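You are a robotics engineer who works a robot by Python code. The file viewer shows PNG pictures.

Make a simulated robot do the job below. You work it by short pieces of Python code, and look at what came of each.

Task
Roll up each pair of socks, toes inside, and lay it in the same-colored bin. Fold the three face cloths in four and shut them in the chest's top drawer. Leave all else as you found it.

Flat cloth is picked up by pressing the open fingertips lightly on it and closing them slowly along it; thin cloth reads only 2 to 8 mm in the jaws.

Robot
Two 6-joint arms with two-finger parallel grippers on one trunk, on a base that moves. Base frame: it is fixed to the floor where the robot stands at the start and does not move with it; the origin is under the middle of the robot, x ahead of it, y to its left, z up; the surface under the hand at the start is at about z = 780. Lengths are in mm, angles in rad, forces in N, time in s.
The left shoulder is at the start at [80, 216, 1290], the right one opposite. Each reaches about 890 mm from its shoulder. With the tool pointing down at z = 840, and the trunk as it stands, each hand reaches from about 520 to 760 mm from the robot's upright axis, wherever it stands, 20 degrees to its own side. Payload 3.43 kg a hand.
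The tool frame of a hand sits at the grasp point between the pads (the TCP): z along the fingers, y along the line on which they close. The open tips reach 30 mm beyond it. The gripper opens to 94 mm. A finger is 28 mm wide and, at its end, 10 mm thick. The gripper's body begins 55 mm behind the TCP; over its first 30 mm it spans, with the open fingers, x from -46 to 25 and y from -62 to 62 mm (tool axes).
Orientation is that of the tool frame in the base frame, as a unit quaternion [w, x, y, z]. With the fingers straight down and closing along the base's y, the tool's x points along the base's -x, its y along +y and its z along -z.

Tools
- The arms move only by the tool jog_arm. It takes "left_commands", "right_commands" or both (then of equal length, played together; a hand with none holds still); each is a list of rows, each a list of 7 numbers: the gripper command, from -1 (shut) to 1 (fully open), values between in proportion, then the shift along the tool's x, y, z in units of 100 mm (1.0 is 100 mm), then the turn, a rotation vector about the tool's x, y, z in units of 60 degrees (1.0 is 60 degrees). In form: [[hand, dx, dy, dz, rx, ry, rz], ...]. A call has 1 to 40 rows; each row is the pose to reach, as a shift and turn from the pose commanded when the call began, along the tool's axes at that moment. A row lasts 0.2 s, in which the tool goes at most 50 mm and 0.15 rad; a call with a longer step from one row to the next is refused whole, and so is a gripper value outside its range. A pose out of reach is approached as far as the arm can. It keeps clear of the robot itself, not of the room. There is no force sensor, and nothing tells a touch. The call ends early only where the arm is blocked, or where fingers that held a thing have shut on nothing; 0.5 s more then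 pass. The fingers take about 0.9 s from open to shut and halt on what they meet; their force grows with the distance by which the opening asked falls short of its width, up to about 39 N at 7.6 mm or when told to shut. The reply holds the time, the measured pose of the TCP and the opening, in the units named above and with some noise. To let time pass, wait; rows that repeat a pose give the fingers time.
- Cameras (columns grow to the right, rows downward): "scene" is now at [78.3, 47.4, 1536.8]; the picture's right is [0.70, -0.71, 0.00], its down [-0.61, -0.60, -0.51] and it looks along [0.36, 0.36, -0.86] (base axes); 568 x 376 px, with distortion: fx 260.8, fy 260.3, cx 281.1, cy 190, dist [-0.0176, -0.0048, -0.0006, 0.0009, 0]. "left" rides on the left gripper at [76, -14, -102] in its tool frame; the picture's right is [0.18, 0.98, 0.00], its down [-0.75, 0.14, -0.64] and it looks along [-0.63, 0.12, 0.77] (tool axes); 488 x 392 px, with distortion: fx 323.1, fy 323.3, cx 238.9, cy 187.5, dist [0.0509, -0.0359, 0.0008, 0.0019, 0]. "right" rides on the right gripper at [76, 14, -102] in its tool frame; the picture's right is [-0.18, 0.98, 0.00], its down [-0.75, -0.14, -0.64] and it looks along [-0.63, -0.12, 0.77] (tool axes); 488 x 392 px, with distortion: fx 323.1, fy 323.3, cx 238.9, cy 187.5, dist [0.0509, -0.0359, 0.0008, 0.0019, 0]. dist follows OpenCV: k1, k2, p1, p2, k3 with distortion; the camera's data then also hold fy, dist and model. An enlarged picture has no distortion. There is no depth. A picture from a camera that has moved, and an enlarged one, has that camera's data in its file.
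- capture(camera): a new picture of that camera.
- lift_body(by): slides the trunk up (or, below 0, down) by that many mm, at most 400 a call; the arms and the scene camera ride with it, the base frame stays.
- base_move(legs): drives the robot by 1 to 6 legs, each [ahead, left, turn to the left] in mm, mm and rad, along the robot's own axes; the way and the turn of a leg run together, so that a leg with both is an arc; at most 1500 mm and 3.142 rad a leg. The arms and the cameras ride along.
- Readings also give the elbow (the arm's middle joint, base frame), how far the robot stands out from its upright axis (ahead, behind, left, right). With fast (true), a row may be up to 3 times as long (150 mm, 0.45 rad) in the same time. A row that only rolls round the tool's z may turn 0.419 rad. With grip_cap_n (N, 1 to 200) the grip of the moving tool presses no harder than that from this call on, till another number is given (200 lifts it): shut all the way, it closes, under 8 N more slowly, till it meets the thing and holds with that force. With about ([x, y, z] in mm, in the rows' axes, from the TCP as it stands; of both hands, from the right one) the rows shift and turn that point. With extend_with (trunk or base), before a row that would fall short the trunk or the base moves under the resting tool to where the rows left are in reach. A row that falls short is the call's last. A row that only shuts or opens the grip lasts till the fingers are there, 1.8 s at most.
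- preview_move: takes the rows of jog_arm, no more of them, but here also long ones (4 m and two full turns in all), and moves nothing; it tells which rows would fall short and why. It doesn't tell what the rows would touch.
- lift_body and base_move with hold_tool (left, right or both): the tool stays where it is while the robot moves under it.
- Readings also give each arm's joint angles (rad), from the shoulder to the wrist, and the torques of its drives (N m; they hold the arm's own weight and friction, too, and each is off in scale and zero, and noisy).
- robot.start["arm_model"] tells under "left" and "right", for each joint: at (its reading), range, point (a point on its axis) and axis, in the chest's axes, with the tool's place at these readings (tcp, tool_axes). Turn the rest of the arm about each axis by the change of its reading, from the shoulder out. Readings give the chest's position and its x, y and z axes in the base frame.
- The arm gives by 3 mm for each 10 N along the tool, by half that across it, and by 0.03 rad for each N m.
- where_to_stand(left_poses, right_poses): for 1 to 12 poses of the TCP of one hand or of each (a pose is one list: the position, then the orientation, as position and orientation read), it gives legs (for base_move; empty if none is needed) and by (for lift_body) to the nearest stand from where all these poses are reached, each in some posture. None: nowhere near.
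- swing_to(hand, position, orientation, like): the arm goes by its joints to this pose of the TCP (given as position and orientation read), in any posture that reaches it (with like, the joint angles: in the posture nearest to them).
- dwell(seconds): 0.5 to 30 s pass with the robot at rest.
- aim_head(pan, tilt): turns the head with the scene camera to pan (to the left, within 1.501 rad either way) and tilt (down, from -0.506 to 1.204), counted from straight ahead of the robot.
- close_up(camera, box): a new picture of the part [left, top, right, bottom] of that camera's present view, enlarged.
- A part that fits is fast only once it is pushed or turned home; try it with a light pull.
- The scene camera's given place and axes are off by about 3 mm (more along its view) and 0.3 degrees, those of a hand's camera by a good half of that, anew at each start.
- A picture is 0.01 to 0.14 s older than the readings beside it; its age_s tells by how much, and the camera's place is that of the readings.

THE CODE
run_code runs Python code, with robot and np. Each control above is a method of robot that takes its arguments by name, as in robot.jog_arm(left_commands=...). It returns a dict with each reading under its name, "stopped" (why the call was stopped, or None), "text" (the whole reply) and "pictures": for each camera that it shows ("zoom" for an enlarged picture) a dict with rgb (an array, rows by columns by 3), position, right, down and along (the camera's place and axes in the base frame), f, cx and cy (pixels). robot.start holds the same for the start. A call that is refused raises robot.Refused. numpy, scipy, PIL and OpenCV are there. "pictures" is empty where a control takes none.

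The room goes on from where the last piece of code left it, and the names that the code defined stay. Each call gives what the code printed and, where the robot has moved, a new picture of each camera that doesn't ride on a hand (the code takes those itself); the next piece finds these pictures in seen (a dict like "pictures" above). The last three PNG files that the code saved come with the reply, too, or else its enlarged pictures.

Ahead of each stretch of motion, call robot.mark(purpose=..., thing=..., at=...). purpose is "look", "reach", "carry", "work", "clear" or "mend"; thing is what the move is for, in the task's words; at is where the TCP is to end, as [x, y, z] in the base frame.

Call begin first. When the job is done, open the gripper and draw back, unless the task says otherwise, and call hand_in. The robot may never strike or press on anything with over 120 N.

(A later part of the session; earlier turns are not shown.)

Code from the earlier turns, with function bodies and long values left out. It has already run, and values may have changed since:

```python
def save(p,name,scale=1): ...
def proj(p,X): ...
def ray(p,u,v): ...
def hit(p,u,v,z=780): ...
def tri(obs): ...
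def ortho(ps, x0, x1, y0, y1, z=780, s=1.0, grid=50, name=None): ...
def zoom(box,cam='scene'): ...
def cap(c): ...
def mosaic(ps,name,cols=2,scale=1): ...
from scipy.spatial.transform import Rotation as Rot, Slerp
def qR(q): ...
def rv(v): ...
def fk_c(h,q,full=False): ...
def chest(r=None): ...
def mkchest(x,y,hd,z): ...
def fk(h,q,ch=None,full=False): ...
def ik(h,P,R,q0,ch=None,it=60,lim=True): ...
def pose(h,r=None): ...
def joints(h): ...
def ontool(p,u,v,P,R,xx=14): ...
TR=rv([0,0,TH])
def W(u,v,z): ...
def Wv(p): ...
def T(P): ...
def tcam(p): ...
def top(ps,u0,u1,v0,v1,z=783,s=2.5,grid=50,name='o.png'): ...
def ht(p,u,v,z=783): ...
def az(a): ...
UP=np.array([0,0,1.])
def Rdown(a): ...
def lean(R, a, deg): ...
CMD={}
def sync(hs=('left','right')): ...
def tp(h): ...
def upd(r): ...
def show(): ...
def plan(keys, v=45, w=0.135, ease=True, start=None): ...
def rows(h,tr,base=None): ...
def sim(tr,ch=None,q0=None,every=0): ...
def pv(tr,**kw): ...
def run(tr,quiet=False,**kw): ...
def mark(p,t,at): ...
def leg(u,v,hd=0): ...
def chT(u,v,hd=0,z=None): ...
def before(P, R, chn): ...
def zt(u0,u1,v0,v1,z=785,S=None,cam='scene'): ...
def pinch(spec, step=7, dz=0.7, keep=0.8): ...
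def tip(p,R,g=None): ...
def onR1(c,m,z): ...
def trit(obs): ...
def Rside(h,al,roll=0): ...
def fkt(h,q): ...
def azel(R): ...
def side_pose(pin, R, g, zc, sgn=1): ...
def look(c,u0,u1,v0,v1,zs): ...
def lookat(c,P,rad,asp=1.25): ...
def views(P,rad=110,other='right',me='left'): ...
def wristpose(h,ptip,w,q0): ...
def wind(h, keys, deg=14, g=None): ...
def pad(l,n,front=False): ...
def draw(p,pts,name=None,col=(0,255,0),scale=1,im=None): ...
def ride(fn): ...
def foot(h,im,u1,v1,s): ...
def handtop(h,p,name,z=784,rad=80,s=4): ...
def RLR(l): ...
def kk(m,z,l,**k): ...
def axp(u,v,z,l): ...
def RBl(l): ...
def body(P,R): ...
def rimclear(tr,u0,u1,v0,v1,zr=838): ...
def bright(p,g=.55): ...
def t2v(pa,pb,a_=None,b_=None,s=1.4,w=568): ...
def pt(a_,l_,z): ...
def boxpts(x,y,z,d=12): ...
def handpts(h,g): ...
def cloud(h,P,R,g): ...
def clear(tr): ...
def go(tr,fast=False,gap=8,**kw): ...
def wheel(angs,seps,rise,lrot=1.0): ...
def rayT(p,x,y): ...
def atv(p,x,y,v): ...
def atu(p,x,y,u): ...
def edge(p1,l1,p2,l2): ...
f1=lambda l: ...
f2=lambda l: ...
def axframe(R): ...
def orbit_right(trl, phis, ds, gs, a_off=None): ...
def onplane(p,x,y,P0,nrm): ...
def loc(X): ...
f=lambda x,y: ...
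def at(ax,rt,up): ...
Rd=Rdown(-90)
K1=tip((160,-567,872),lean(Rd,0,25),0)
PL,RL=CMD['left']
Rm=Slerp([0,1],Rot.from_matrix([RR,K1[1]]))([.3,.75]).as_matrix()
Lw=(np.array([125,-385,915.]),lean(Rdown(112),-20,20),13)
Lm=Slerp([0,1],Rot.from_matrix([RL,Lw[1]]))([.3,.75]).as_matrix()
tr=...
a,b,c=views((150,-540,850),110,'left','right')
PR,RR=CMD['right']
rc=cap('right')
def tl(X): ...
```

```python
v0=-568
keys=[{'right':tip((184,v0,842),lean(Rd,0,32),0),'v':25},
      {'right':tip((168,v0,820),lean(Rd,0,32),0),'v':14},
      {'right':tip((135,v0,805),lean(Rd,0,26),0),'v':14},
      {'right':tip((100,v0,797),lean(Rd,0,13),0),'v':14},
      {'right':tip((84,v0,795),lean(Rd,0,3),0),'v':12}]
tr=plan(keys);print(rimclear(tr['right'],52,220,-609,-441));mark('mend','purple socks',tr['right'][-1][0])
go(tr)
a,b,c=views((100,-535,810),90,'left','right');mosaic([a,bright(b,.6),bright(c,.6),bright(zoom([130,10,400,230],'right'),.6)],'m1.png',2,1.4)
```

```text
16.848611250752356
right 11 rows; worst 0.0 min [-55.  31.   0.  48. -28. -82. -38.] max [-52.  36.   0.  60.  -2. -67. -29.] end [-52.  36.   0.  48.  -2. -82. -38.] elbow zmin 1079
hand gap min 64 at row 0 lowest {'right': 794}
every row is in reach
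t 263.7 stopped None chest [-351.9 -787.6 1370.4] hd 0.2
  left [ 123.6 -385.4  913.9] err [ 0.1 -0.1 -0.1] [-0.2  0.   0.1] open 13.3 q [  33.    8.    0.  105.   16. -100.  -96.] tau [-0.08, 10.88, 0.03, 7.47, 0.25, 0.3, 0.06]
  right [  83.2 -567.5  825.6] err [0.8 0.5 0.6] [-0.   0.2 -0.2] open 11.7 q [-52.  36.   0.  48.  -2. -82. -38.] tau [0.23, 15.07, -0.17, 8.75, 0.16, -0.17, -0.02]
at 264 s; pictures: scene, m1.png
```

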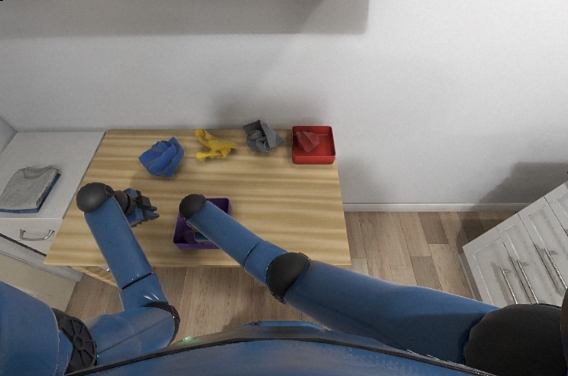

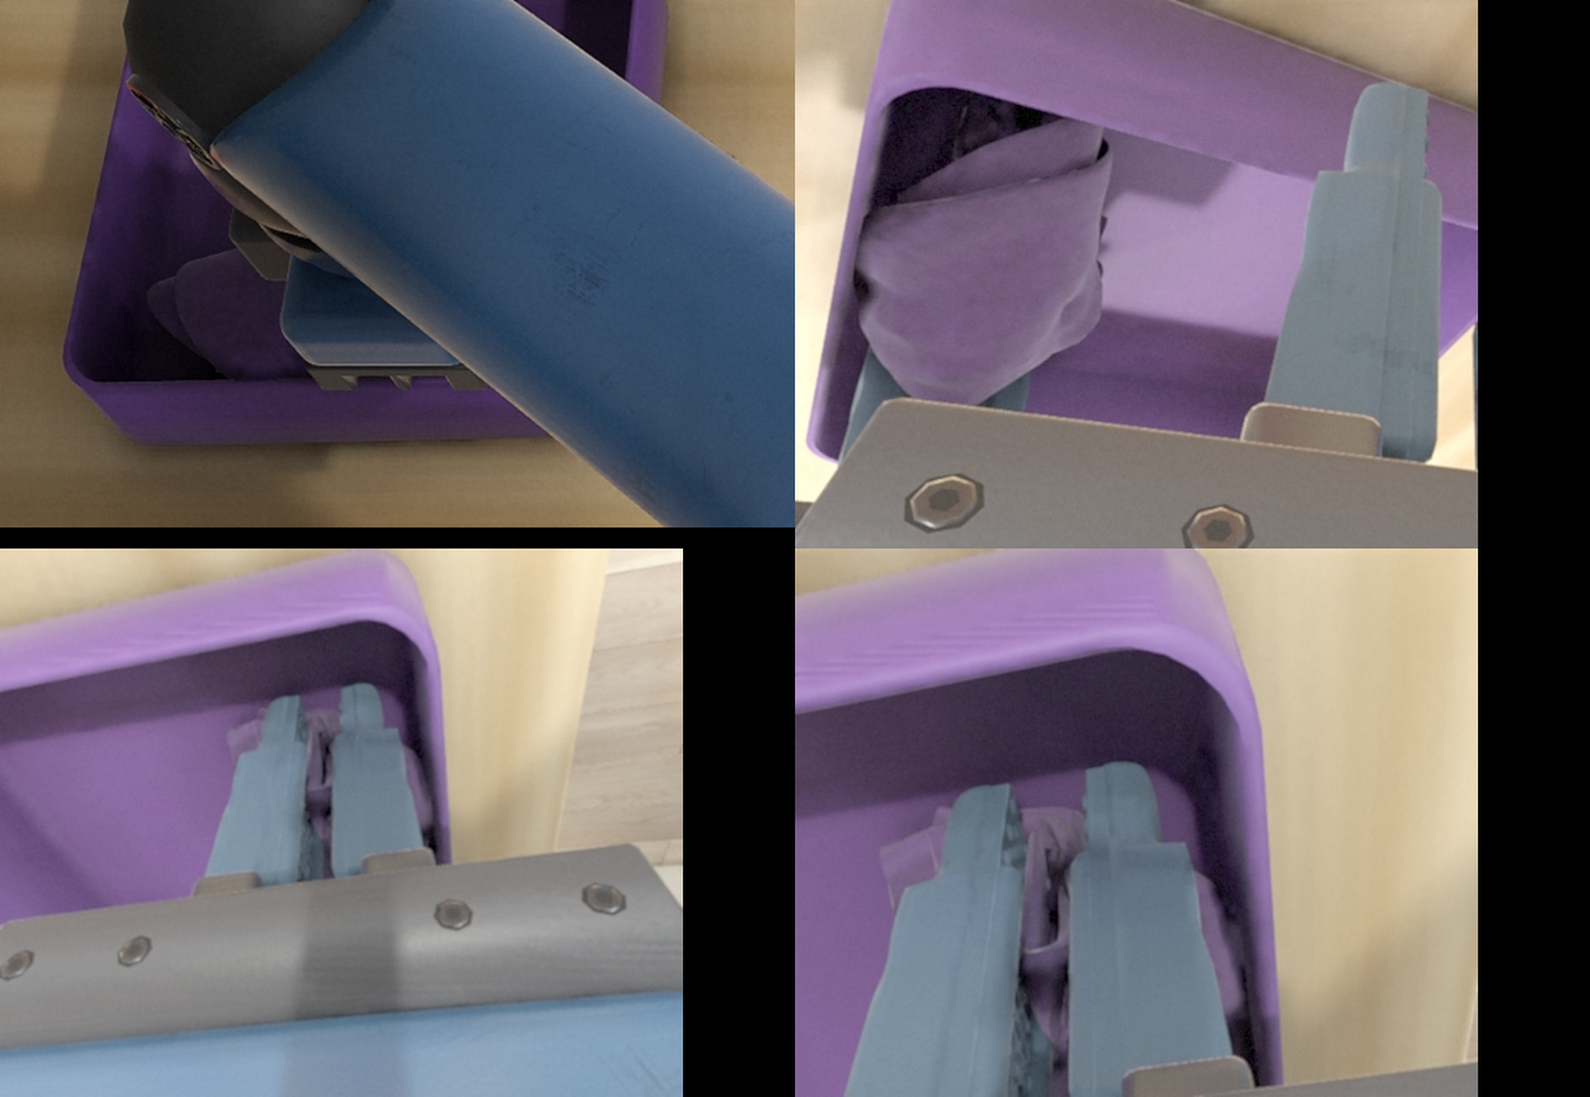

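```python
PR,RR=CMD['right']
rows_=[(PR+np.array([du,dv,dz]),RR,g) for du,dv,dz,g in [(1,0,0,17),(3,0,0,23),(6,0,0,30),(10,0,0,38),(14,-1,1,46),(17,-3,3,52),(17,-6,10,52),(17,-9,24,52),(18,-11,45,52),(20,-14,70,52),(22,-20,92,52),(24,-26,105,52)]]
mark('clear','purple socks',rows_[-1][0])
go({'right':rows_})
a,b,c=views((100,-535,810),80,'left','right');b2=lookat('right',(95,-535,805),70);mosaic([a,bright(b,.6),bright(c,.6),bright(b2,.6)],'m1.png',2,1.4)
```

```text
right 12 rows; worst 0.0 min [ -52.   34.    0.   45.   -2. -102.  -42.] max [-48.  38.   0.  70.  -2. -81. -38.] end [ -48.   34.    0.   70.   -2. -102.  -42.] elbow zmin 1091
hand gap min 64 at row 0 lowest {'right': 793}
every row is in reach
t 266.8 stopped None chest [-352.  -787.9 1370.4] hd 0.2
  left [ 123.5 -385.5  914.1] err [-0.1 -0.3  0.1] [-0.2  0.   0.1] open 13.3 q [  33.    8.    0.  105.   16. -100.  -96.] tau [-0.18, 10.63, 0.07, 7.59, 0.21, 0.32, 0.08]
  right [ 106.5 -594.6  930. ] err [ 0.1 -0.6  0. ] [-0.1  0.2 -0.2] open 51.9 q [ -48.   34.    0.   70.   -2. -103.  -42.] tau [0.09, 15.25, -0.34, 9.48, -0.13, -0.02, 0.01]
at 267 s; pictures: scene, m1.png
```

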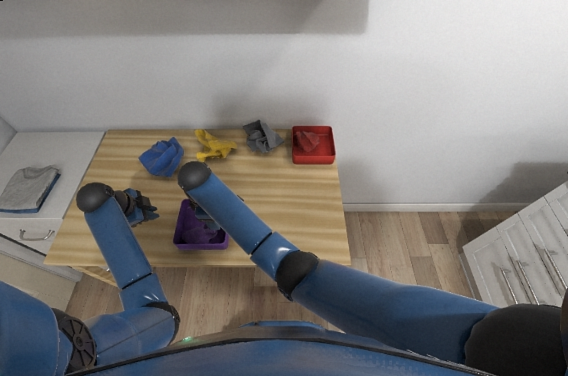

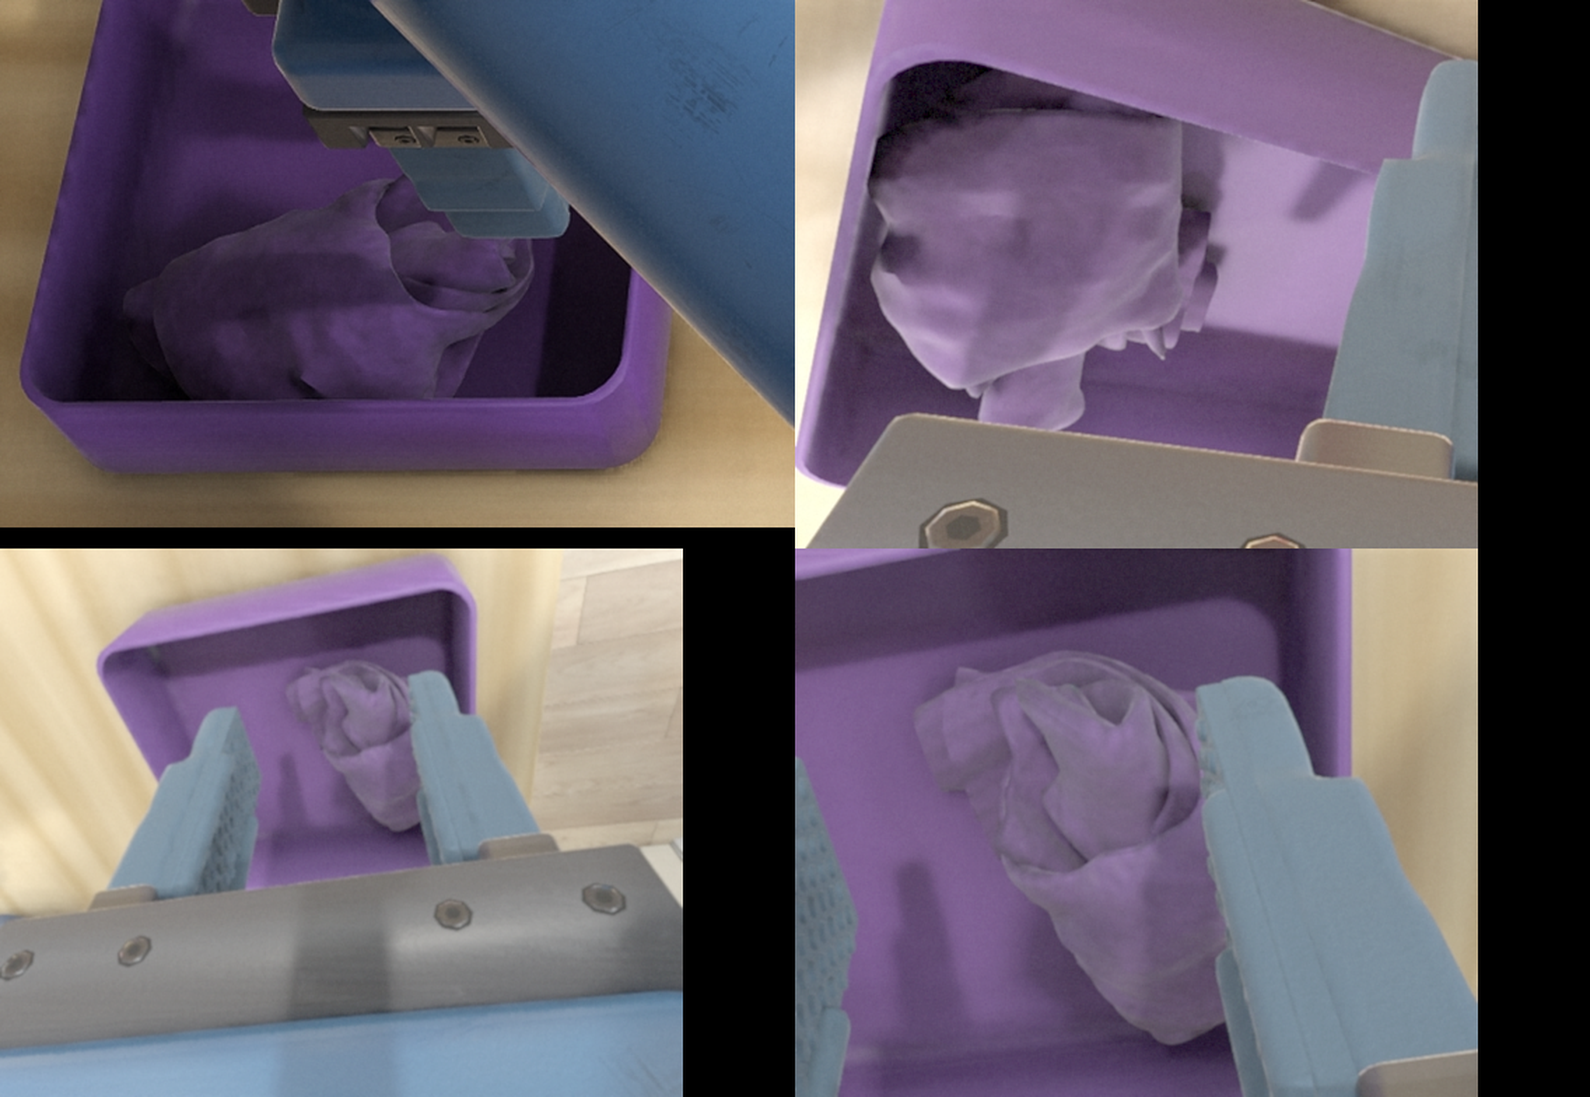

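```python
S=cap('scene');z1=zt(420,590,-990,-830,z=[783,837],S=S)
save(bright(z1,.7)['rgb'],'m1.png',2)
top([z1],410,600,-1020,-830,z=805,s=4,grid=20)
```

```text
at 267 s; pictures: m1.png, o.png
```

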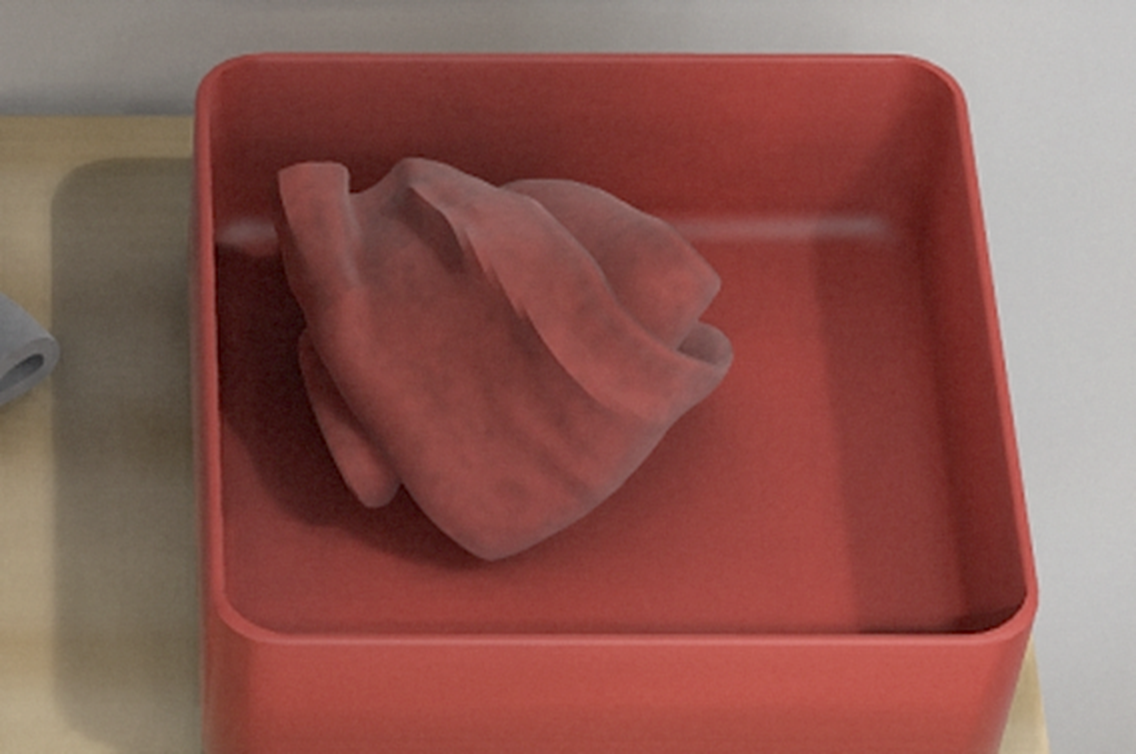

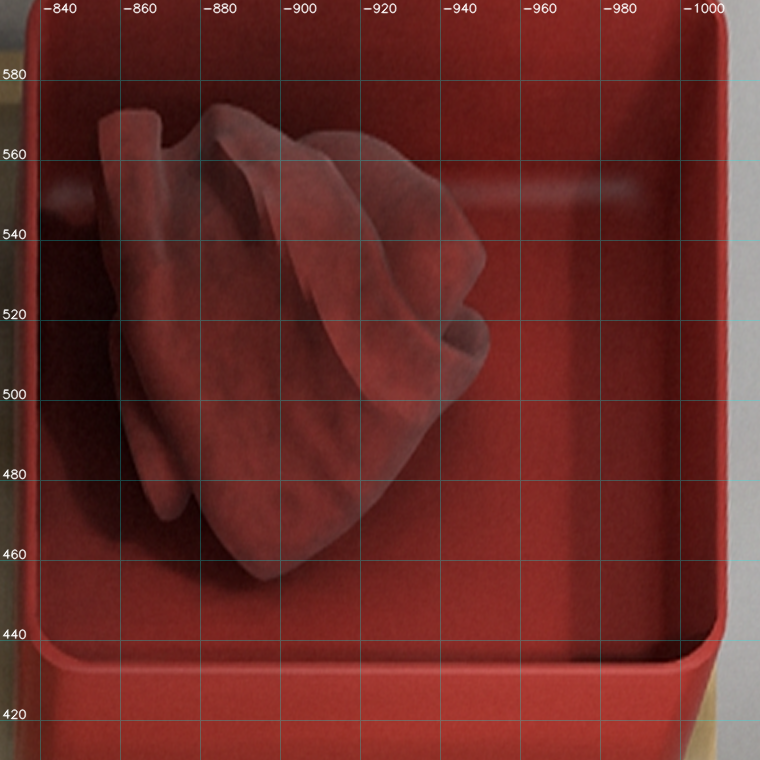

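```python
sync()
chn=chT(-290,-790,0,1270)
Rp=Rside(-2,54,20)
Pa=tip((492,-928,895),Rp,60)
La=(np.array([215,-660,1010.]),Rside(-22,0,-25),50)
Rb=before(Pa[0],Rp,chn);Lb=before(La[0],La[1],chn)
print(Rb[0],Lb[0])
tr=plan([{'right':(np.array([230,-760,1010.]),Slerp([0,1],Rot.from_matrix([CMD['right'][1],Rb[1]]))(.45).as_matrix(),56),
          'left':(np.array([145,-490,1030.]),Slerp([0,1],Rot.from_matrix([CMD['left'][1],Lb[1]]))(.45).as_matrix(),30)},
         {'right':(*Rb,60),'left':(*Lb,50)}])
q=sim(tr);clear(tr);pv(tr)
t2={'right':[tip((535,-935,786),Rp,60)]};sim(t2,chn,q)
```

```text
[ 412.3 -925.5 1019.5] [ 153.  -658.1 1110.3]
left 17 rows; worst 104.0 min [  -2.  -17.    0.  108.   13.  -99. -172.] max [ 32.   6.   0. 135.  41. -31. -97.] end [  -2.  -17.    0.  131.   41.  -31. -172.] elbow zmin 1006
right 17 rows; worst 0.0 min [ -47.   31.    0.   70.  -15. -110. -150.] max [ -8.  39.   0.  88.  -3. -74. -46.] end [  -8.   39.    0.   70.   -6.  -74. -150.] elbow zmin 1080
hand gap min 95 at row 0 lowest {'left': 888, 'right': 905}
left hand would fall short: row 16, 17 (row 16: joint 6 at its end (1 is at the shoulder); short by 21.0 mm and 0.14 rad; the last pose is in reach with the trunk moved by -450.0 mm; with extend_with the robot looks for a place from which the rows are in reach)
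right 1 rows; worst 0.0 min [  -7.   52.    0.   27.   -8.  -43. -147.] max [  -7.   52.    0.   27.   -8.  -43. -147.] end [  -7.   52.    0.   27.   -8.  -43. -147.] elbow zmin 1076
at 267 s; pictures: scene
```

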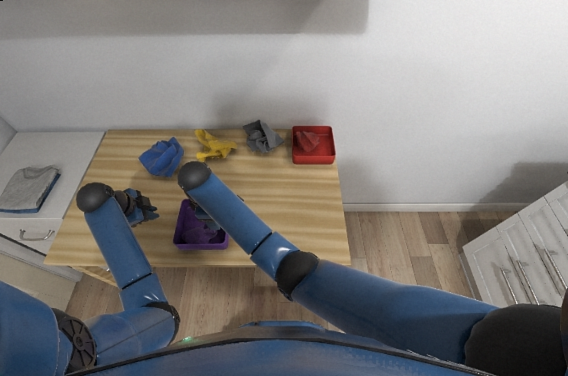

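```python
La=(np.array([235,-640,1000.]),Rside(-10,0,-45),50);Lb=before(La[0],La[1],chn)
tr=plan([{'right':(np.array([230,-760,1010.]),Slerp([0,1],Rot.from_matrix([CMD['right'][1],Rb[1]]))(.45).as_matrix(),56),
          'left':(np.array([155,-490,1030.]),Slerp([0,1],Rot.from_matrix([CMD['left'][1],Lb[1]]))(.5).as_matrix(),30)},
         {'right':(*Rb,60),'left':(*Lb,50)}])
mark('mend','red socks',Pa[0])
if go(tr):
    ride(lambda: robot.base_move(legs=[leg(-290,-790,0)]));ride(lambda: robot.lift_body(by=float(1270-chest()[0][2])));sync();show()
r1=cap('right');r2=lookat('right',(515,-910,805),85);s1=lookat('scene',(515,-910,805),85)
mosaic([bright(r1,.7),bright(r2,.7),s1],'m1.png',2,1.5)
```

```text
left 15 rows; worst 0.0 min [  -7.  -16.    0.  108.    6.  -99. -142.] max [ 32.   6.   0. 133.  16. -23. -97.] end [  -7.  -16.    0.  128.    8.  -23. -142.] elbow zmin 1006
right 15 rows; worst 0.0 min [ -47.   31.    0.   70.  -15. -110. -150.] max [ -8.  39.   0.  88.  -3. -74. -46.] end [  -8.   39.    0.   70.   -6.  -74. -150.] elbow zmin 1080
hand gap min 94 at row 0 lowest {'left': 888, 'right': 906}
every row is in reach
t 270.3 stopped None chest [-352.3 -787.4 1370.4] hd 0.2
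  left [ 172.9 -637.3 1100.4] err [-0.1  0.8  0.1] [-0.2  0.2 -0.2] open 48.4 q [  -7.  -16.    0.  129.    8.  -23. -142.] tau [0.28, 4.42, -0.01, 8.61, 0.09, 1.13, 0.02]
  right [ 412.4 -924.7 1019.5] err [ 0.2  0.8 -0. ] [ 0.3 -0.1  0. ] open 58.1 q [  -8.   39.    0.   70.   -6.  -74. -150.] tau [-0.49, 16.1, -0.14, 10.97, -0.32, 0.6, 0.09]
t 273.9 stopped None chest [-291.1 -790.3 1270.5] hd -0.1
  left [ 234.5 -641.4 1000.6] err [0. 0. 0.] [0. 0. 0.] open 48.4 q [  -7.  -16.    0.  129.    8.  -23. -142.] tau [-0.2, 3.94, 0.04, 8.19, 0.06, 1.31, 0.01]
  right [ 473.8 -928.4  919.8] err [0. 0. 0.] [0. 0. 0.] open 58.1 q [  -8.   39.    0.   70.   -6.  -74. -150.] tau [0.13, 16.12, -0.3, 10.15, -0.2, 0.65, 0.08]
at 274 s; pictures: scene, m1.png
```

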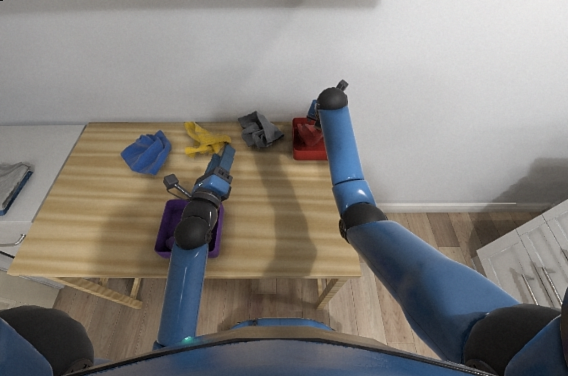

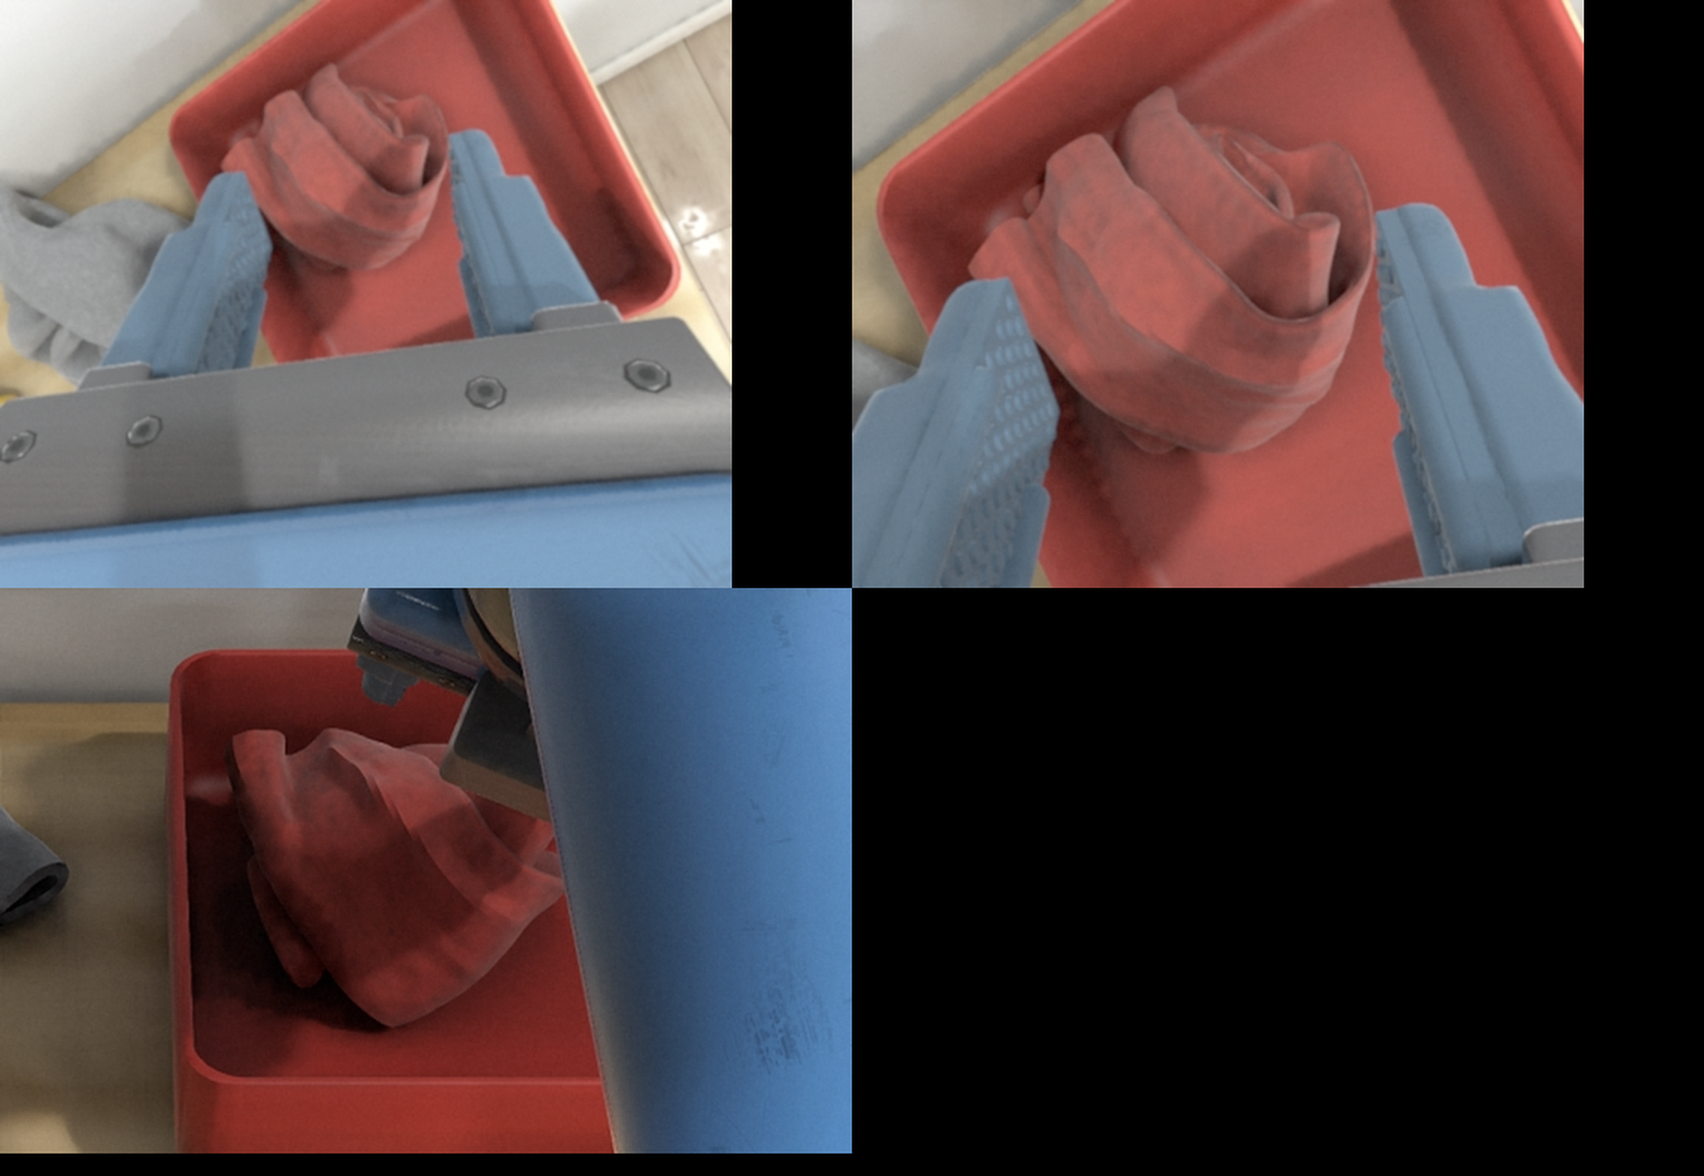

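```python
r3=zoom([175,30,315,142],'right');save(bright(r3,.8)['rgb'],'m1.png',3)
top([r2],440,590,-990,-840,z=810,s=5,grid=20)
```

```text
at 274 s; pictures: m1.png, o.png
```

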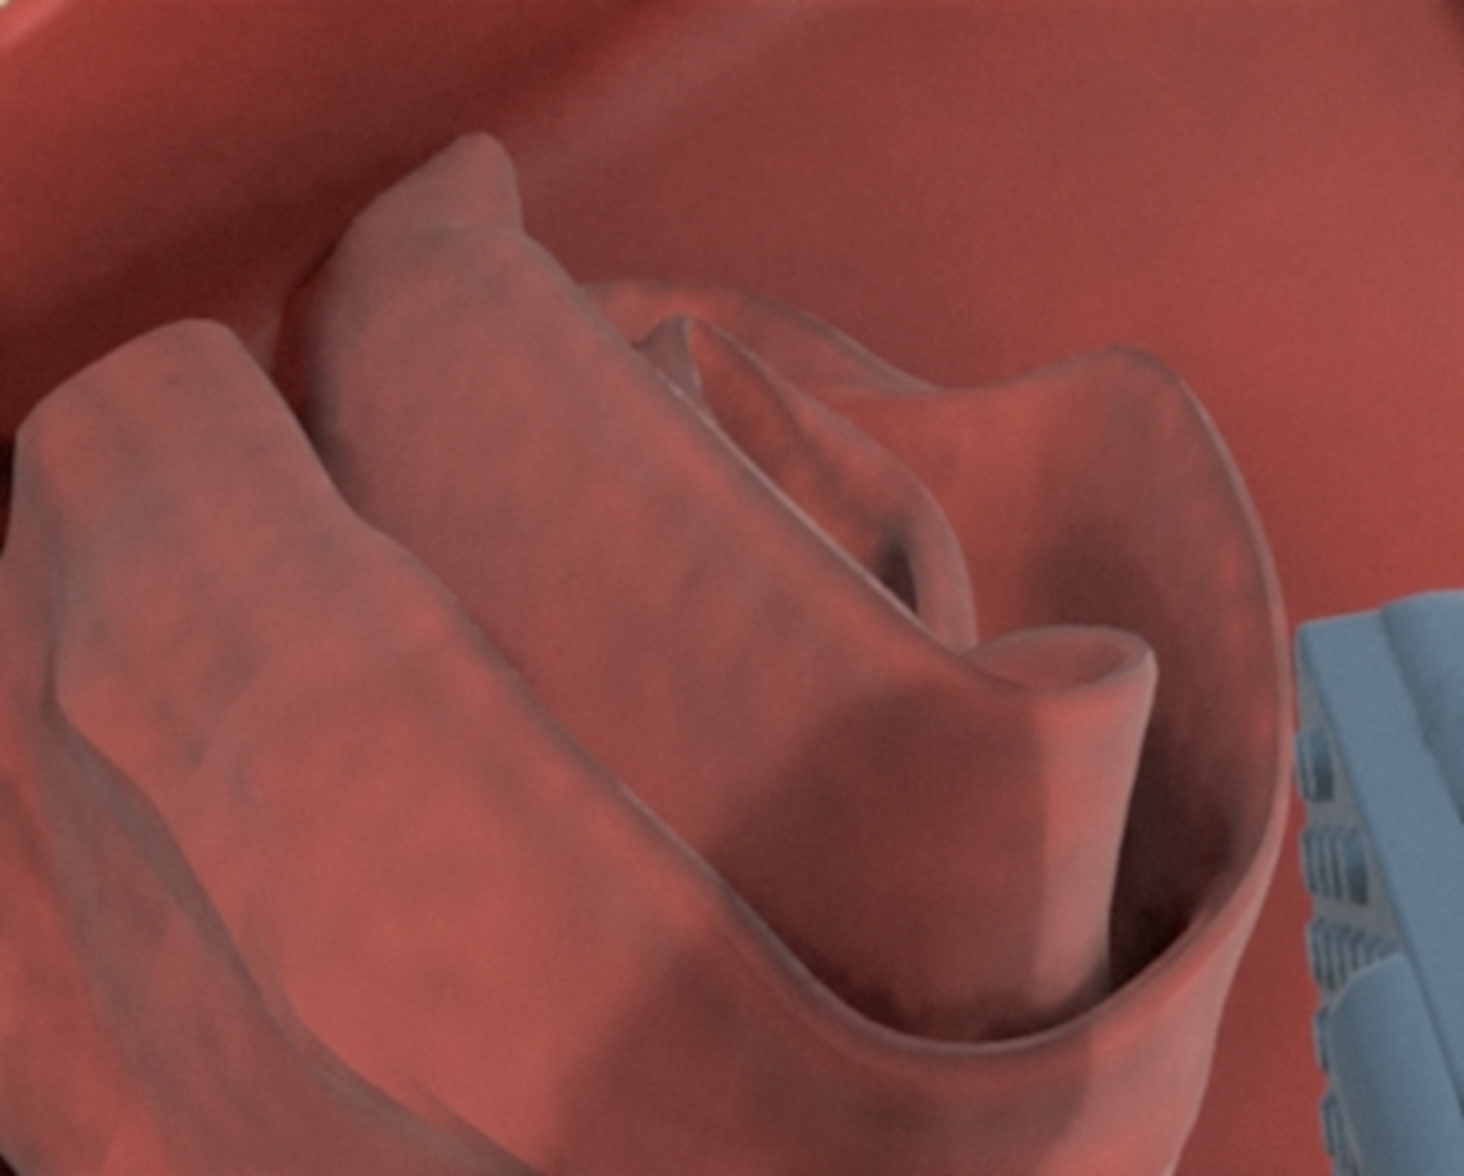

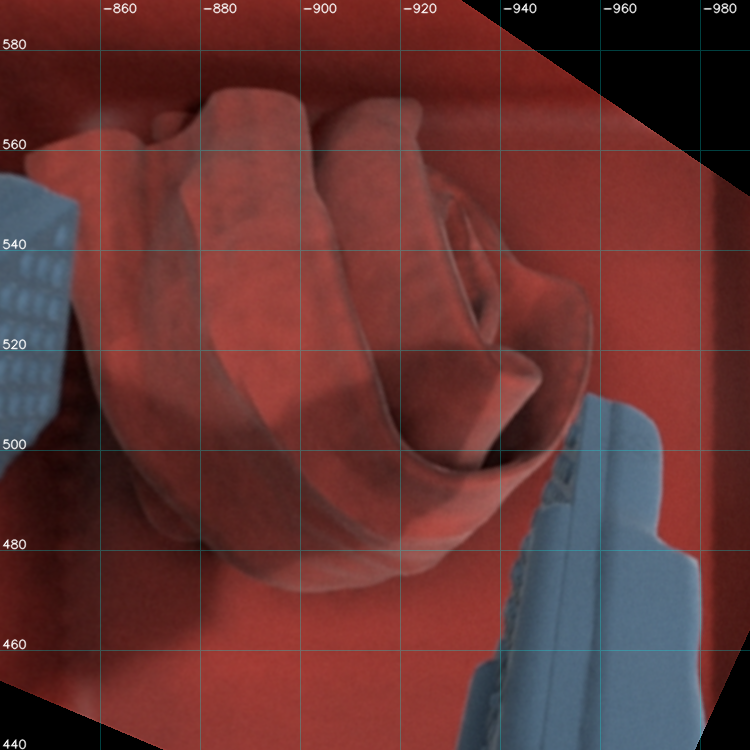

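```python
def tz(pr,ps):
    zc=dict(z1);zc['position']=z1['position']+TR@np.array([4,-4,0.])
    return trit([(r3,pr[0]/3,pr[1]/3),(zc,ps[0]/2,ps[1]/2)])
for nm,pr,ps in [('inner near fold',(1150,660),(720,285)),('band far corner',(480,135),(565,180)),('cuff right corner',(200,320),(500,190)),('cuff ridge',(20,430),(410,160)),('outer edge low',(980,1050),(690,355)),('outer edge side',(1285,700),(733,355)),('outer edge bottom',(1130,348),(705,322))]:
    print(nm,tz(pr,ps))
print(T(r3['position']),T(z1['position']))
```

```text
inner near fold (array([ 509. , -949.9,  835.3]), array([0.5, 0.5]))
band far corner (array([ 571.5, -922.9,  804.8]), array([0.6, 0.6]))
cuff right corner (array([ 565.1, -904.2,  812.7]), array([5., 5.]))
cuff ridge (array([ 567.1, -886.5,  816.3]), array([1.4, 1.4]))
outer edge low (array([ 490.6, -936.4,  837.4]), array([5.6, 5.6]))
outer edge side (array([ 506.2, -954.7,  816.9]), array([0.4, 0.4]))
outer edge bottom (array([ 537.8, -954.3,  793.6]), array([0.8, 0.8]))
[ 465.3 -968.7 1042.5] [-252.3 -788.  1619.3]
at 274 s; pictures: none, as the robot has not moved
```

```python
Rg=Rside(0,54,48);print(Rg[:,1],Rg[:,0])
ct=np.array([514,-936,806.])
for sg in (1,-1): print(ct+Rg[:,1]*35*sg,[(ct+Rg[:,1]*40*sg+Rg[:,0]*k)[2].round() for k in(-14,14)])
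tr=plan([{'right':tip(ct-Rg[:,2]*25+UP*30,Rg,70)},{'right':tip(ct,Rg,70),'v':20}])
print(rimclear(tr['right'],412,581,-1008,-838))
im=draw(r2,[ct+Rg[:,1]*35*sg+Rg[:,0]*k-Rg[:,2]*j for sg in(1,-1) for k in(-14,0,14) for j in (0,)]+[ct],'o.png',scale=2)
sim(tr);pv(tr)
```

```text
[-0.6 -0.7 -0.4] [ 0.5 -0.7  0.4]
[ 493.  -959.4  790.7] [np.float64(783.0), np.float64(794.0)]
[ 535.  -912.6  821.3] [np.float64(818.0), np.float64(829.0)]
-8.407783444242
right 7 rows; worst 0.0 min [  -8.   39.    0.   48.   -6.  -73. -146.] max [  -7.   43.    0.   70.   -4.  -55. -124.] end [  -7.   43.    0.   48.   -5.  -55. -124.] elbow zmin 1013
every row is in reach
at 274 s; pictures: scene, o.png
```

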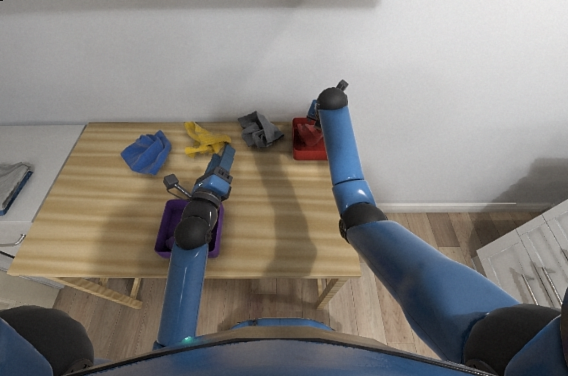

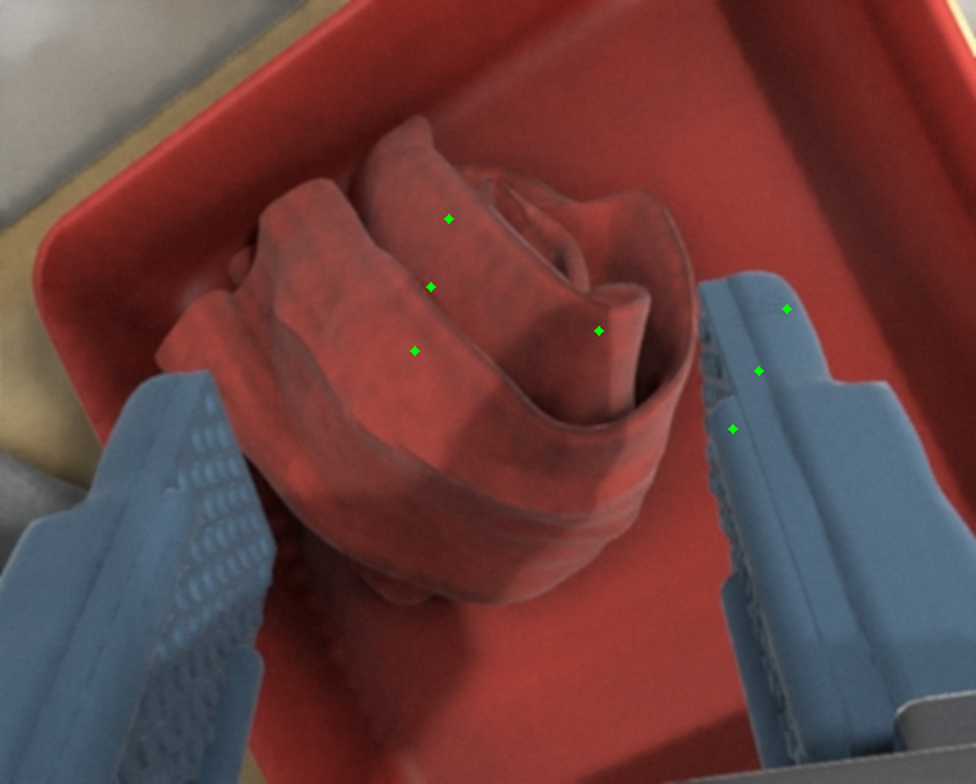

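```python
ct=np.array([519,-939,806.])
for td in (58,62,66):
  for ro in (35,45):
    Rg=Rside(0,td,ro);P=tip(ct,Rg,70);q,e,er=ik('right',Wv(P[0]),TR@Rg,joints('right'))
    print(td,ro,round(rimclear([P],412,581,-1008,-838)),np.degrees(q).round(),round(e,1),[(ct+Rg[:,1]*35*sg).round() for sg in(1,-1)])
```

```text
58 35 1 [  -6.   48.    0.   40.   -4.  -56. -137.] 0.0 [array([ 502., -968.,  795.]), array([ 536., -910.,  817.])]
58 45 0 [  -6.   48.    0.   40.   -4.  -56. -127.] 0.0 [array([ 498., -964.,  793.]), array([ 540., -914.,  819.])]
62 35 9 [  -6.   53.    0.   31.   -3.  -56. -138.] 0.0 [array([ 501., -968.,  797.]), array([ 537., -910.,  815.])]
62 45 7 [  -6.   53.    0.   31.   -3.  -56. -128.] 0.0 [array([ 497., -964.,  794.]), array([ 541., -914.,  818.])]
66 35 30 [  -6.   62.    0.   14.   -3.  -52. -138.] 4.4 [array([ 501., -968.,  798.]), array([ 537., -910.,  814.])]
66 45 15 [  -6.   62.    0.   14.   -3.  -52. -128.] 4.4 [array([ 496., -964.,  796.]), array([ 542., -914.,  816.])]
at 274 s; pictures: none, as the robot has not moved
```

```python
Rg=Rside(0,62,44);ct=np.array([519,-939,804.])
tr=plan([{'right':tip(ct-Rg[:,2]*12+UP*36,Rg,70)},{'right':tip(ct,Rg,70),'v':18}])
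print(rimclear(tr['right'],412,581,-1008,-838),(ct+Rg[:,1]*40-Rg[:,0]*14))
mark('mend','red socks',tr['right'][-1][0]);go(tr)
r1=cap('right');r2=zoom([100,10,400,250],'right');s1=lookat('scene',(515,-910,805),85)
mosaic([bright(r1,.7),bright(r2,.7),s1],'m1.png',2,1.5)
```

```text
5.296318953546688 [ 485.6 -958.   786.2]
right 7 rows; worst 0.0 min [  -8.   41.    0.   30.   -6.  -73. -147.] max [  -6.   53.    0.   67.   -3.  -56. -129.] end [  -6.   53.    0.   30.   -3.  -56. -129.] elbow zmin 1021
hand gap min 228 at row 0 lowest {'right': 785}
every row is in reach
t 276.2 stopped None chest [-291.  -790.3 1270.5] hd -0.1
  left [ 234.6 -641.5 1000.1] err [ 0.1 -0.  -0.5] [0. 0. 0.] open 48.4 q [  -7.  -16.    0.  128.    8.  -23. -142.] tau [-0.1, 4.35, 0.02, 8.35, 0.01, 1.22, 0.06]
  right [ 505.1 -939.   829.8] err [ 0.2 -0.  -0.7] [ 0.2  0.1 -0.1] open 71.0 q [  -6.   54.    0.   30.   -3.  -56. -128.] tau [0.0, 17.59, -0.35, 9.64, -0.08, 0.33, 0.01]
at 276 s; pictures: scene, m1.png
```

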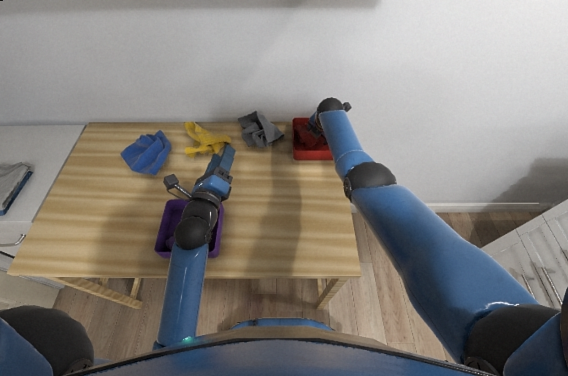

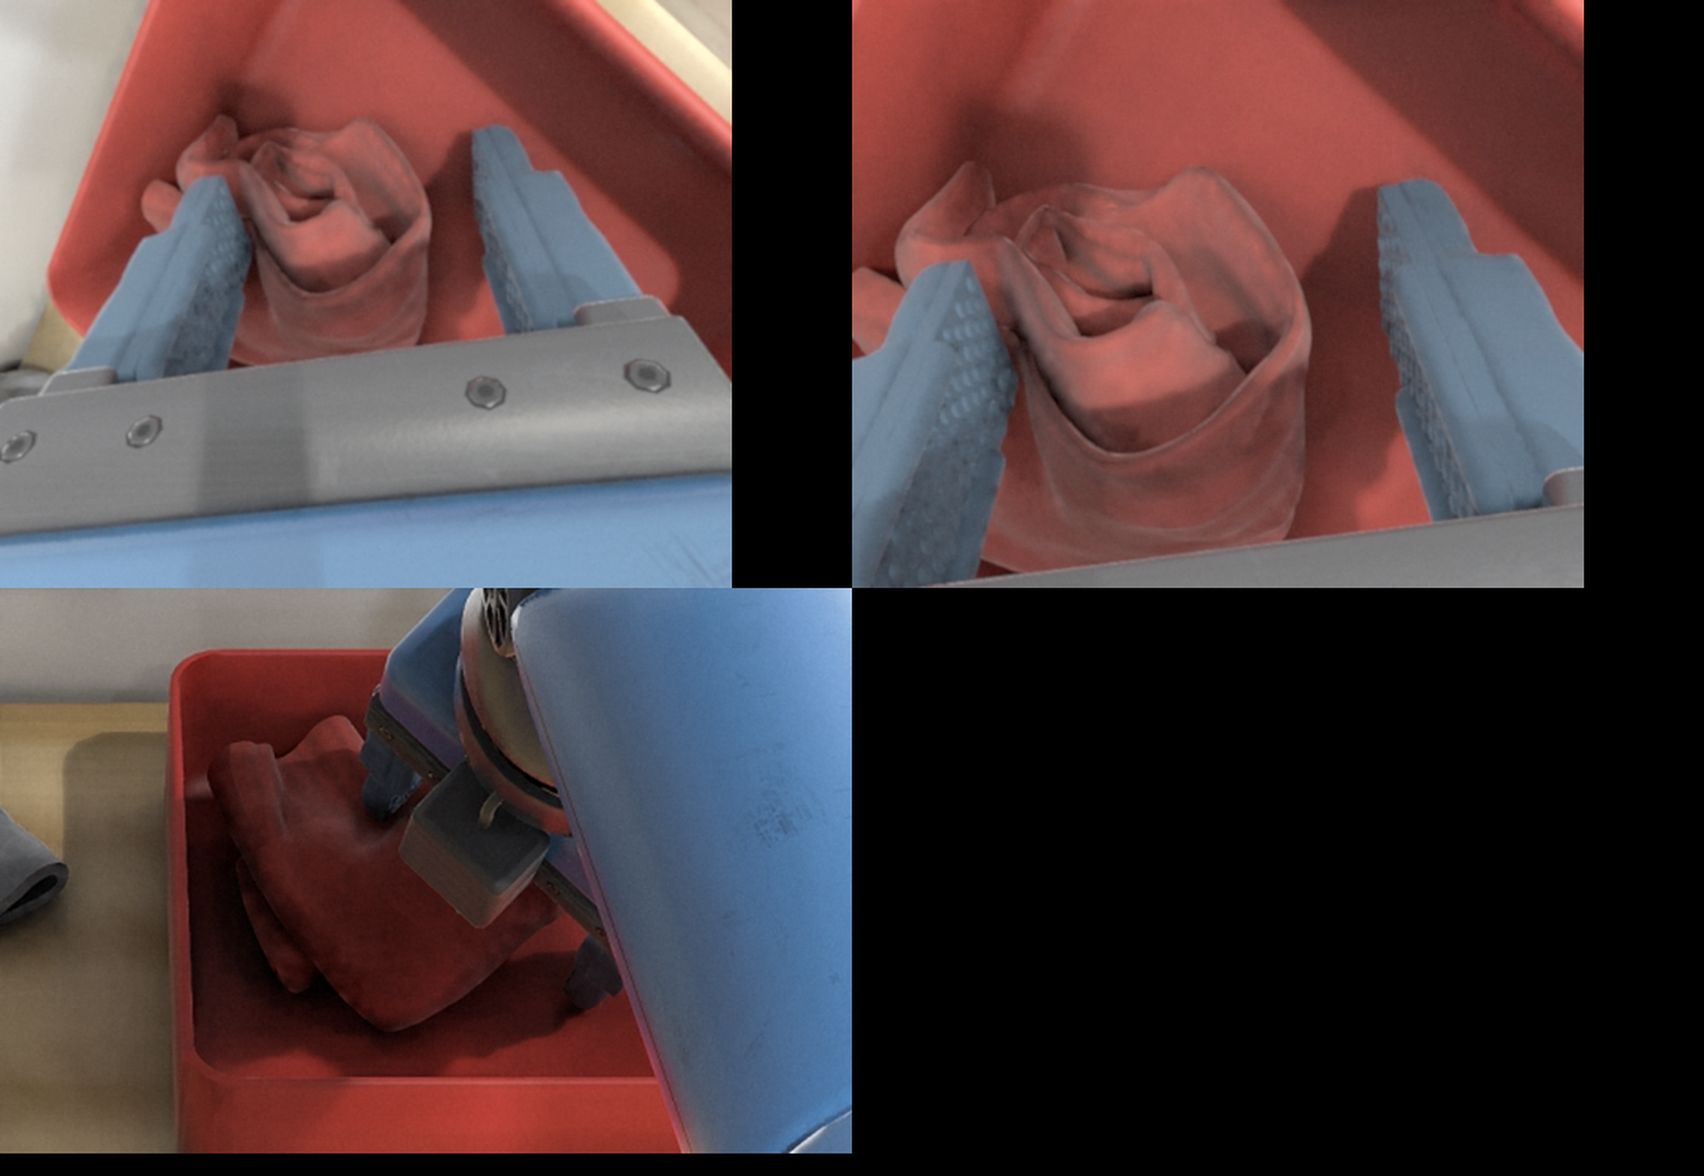

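```python
r3=zoom([95,60,295,220],'right');im=r3['rgb'].astype(float);g=im[...,0];g=np.clip((g-np.percentile(g,1))/(np.percentile(g,99.5)-np.percentile(g,1)),0,1)
save((np.dstack([g,g,g])*255).astype(np.uint8),'m1.png',3)
```

```text
at 276 s; pictures: m1.png
```

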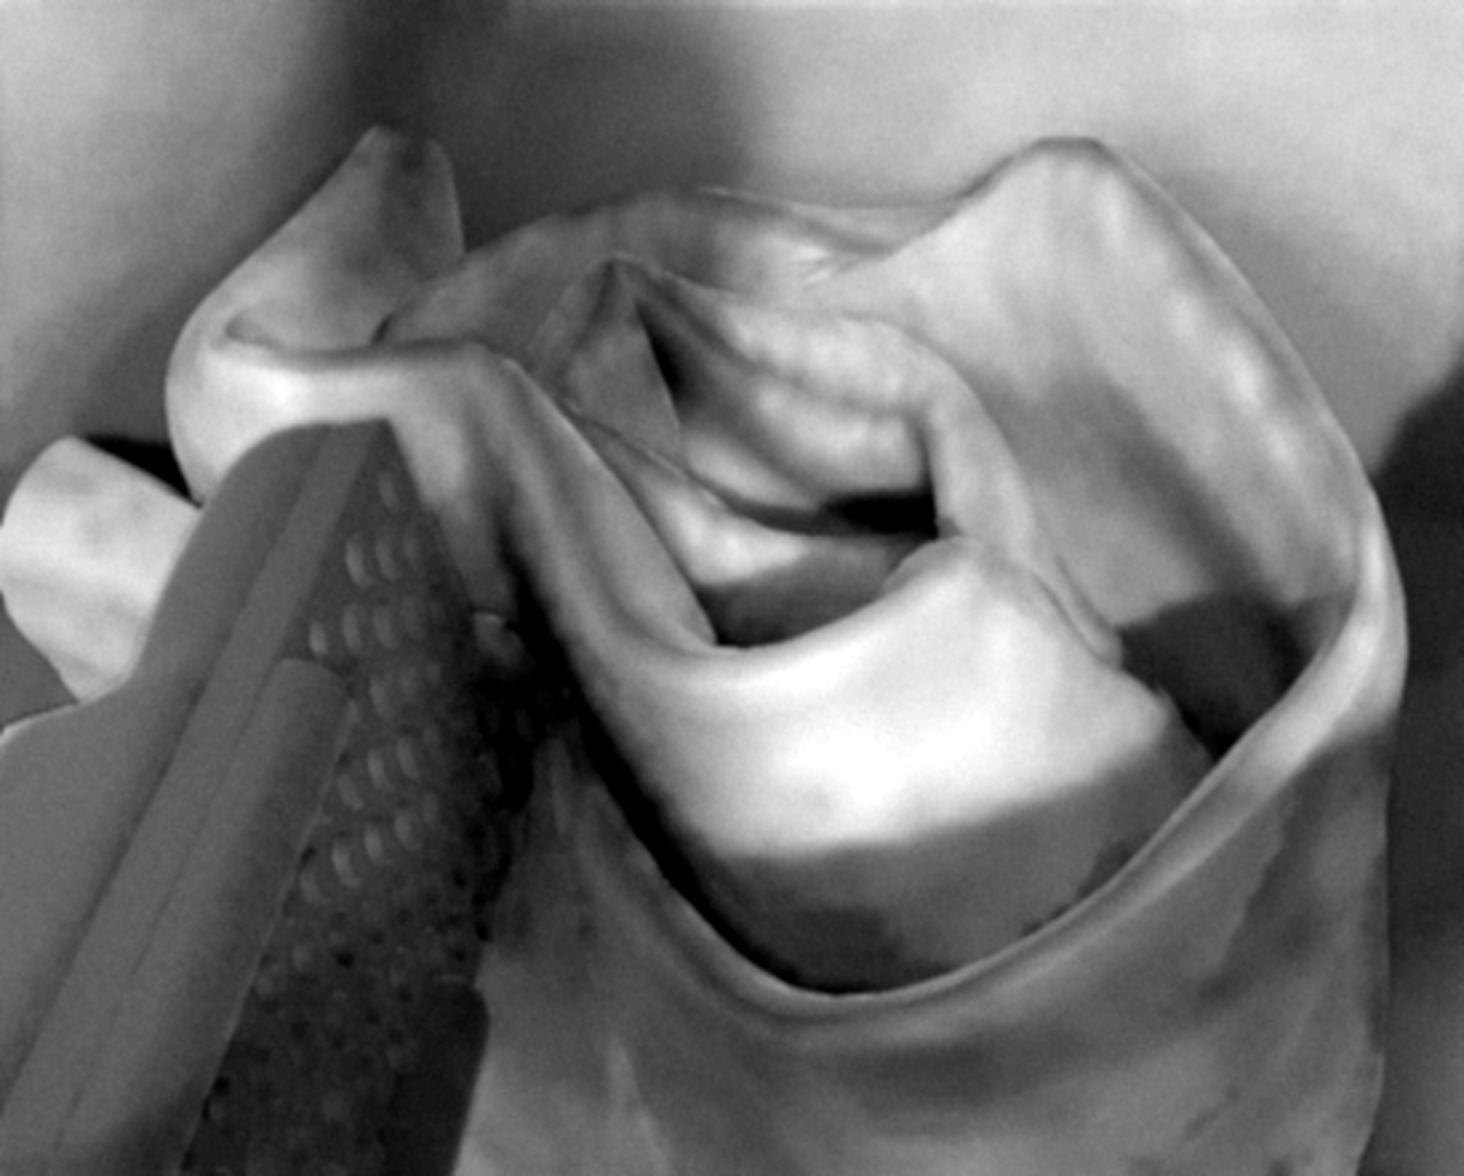

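```python
PR,RR=CMD['right']
d=-RR[:,1].copy();d[2]=0;d/=np.linalg.norm(d)
tr=pinch({'right':d},step=10,dz=0,keep=.45)
run(tr,grip_cap_n=30)
r1=cap('right');s1=lookat('scene',(515,-910,805),85)
mosaic([bright(r1,.7),s1],'m1.png',2,1.5)
```

```text
t 279.1 stopped None chest [-291.  -790.3 1271.1] hd -0.1
  left [ 234.5 -641.4 1000. ] err [ 0.   0.  -0.6] [0. 0. 0.] open 48.4 q [  -7.  -16.    0.  128.    8.  -23. -142.] tau [-0.07, 3.96, 0.06, 8.24, 0.01, 1.28, 0.05]
  right [ 512.7 -927.8  830.4] err [-1.6  0.3 -0.1] [ 0.  -0.1 -0.2] open 11.7 q [  -7.   63.    0.    9.   -5.  -45. -126.] tau [-0.37, 18.3, -0.25, 8.82, -0.02, 0.3, 0.03]
at 279 s; pictures: scene, m1.png
```

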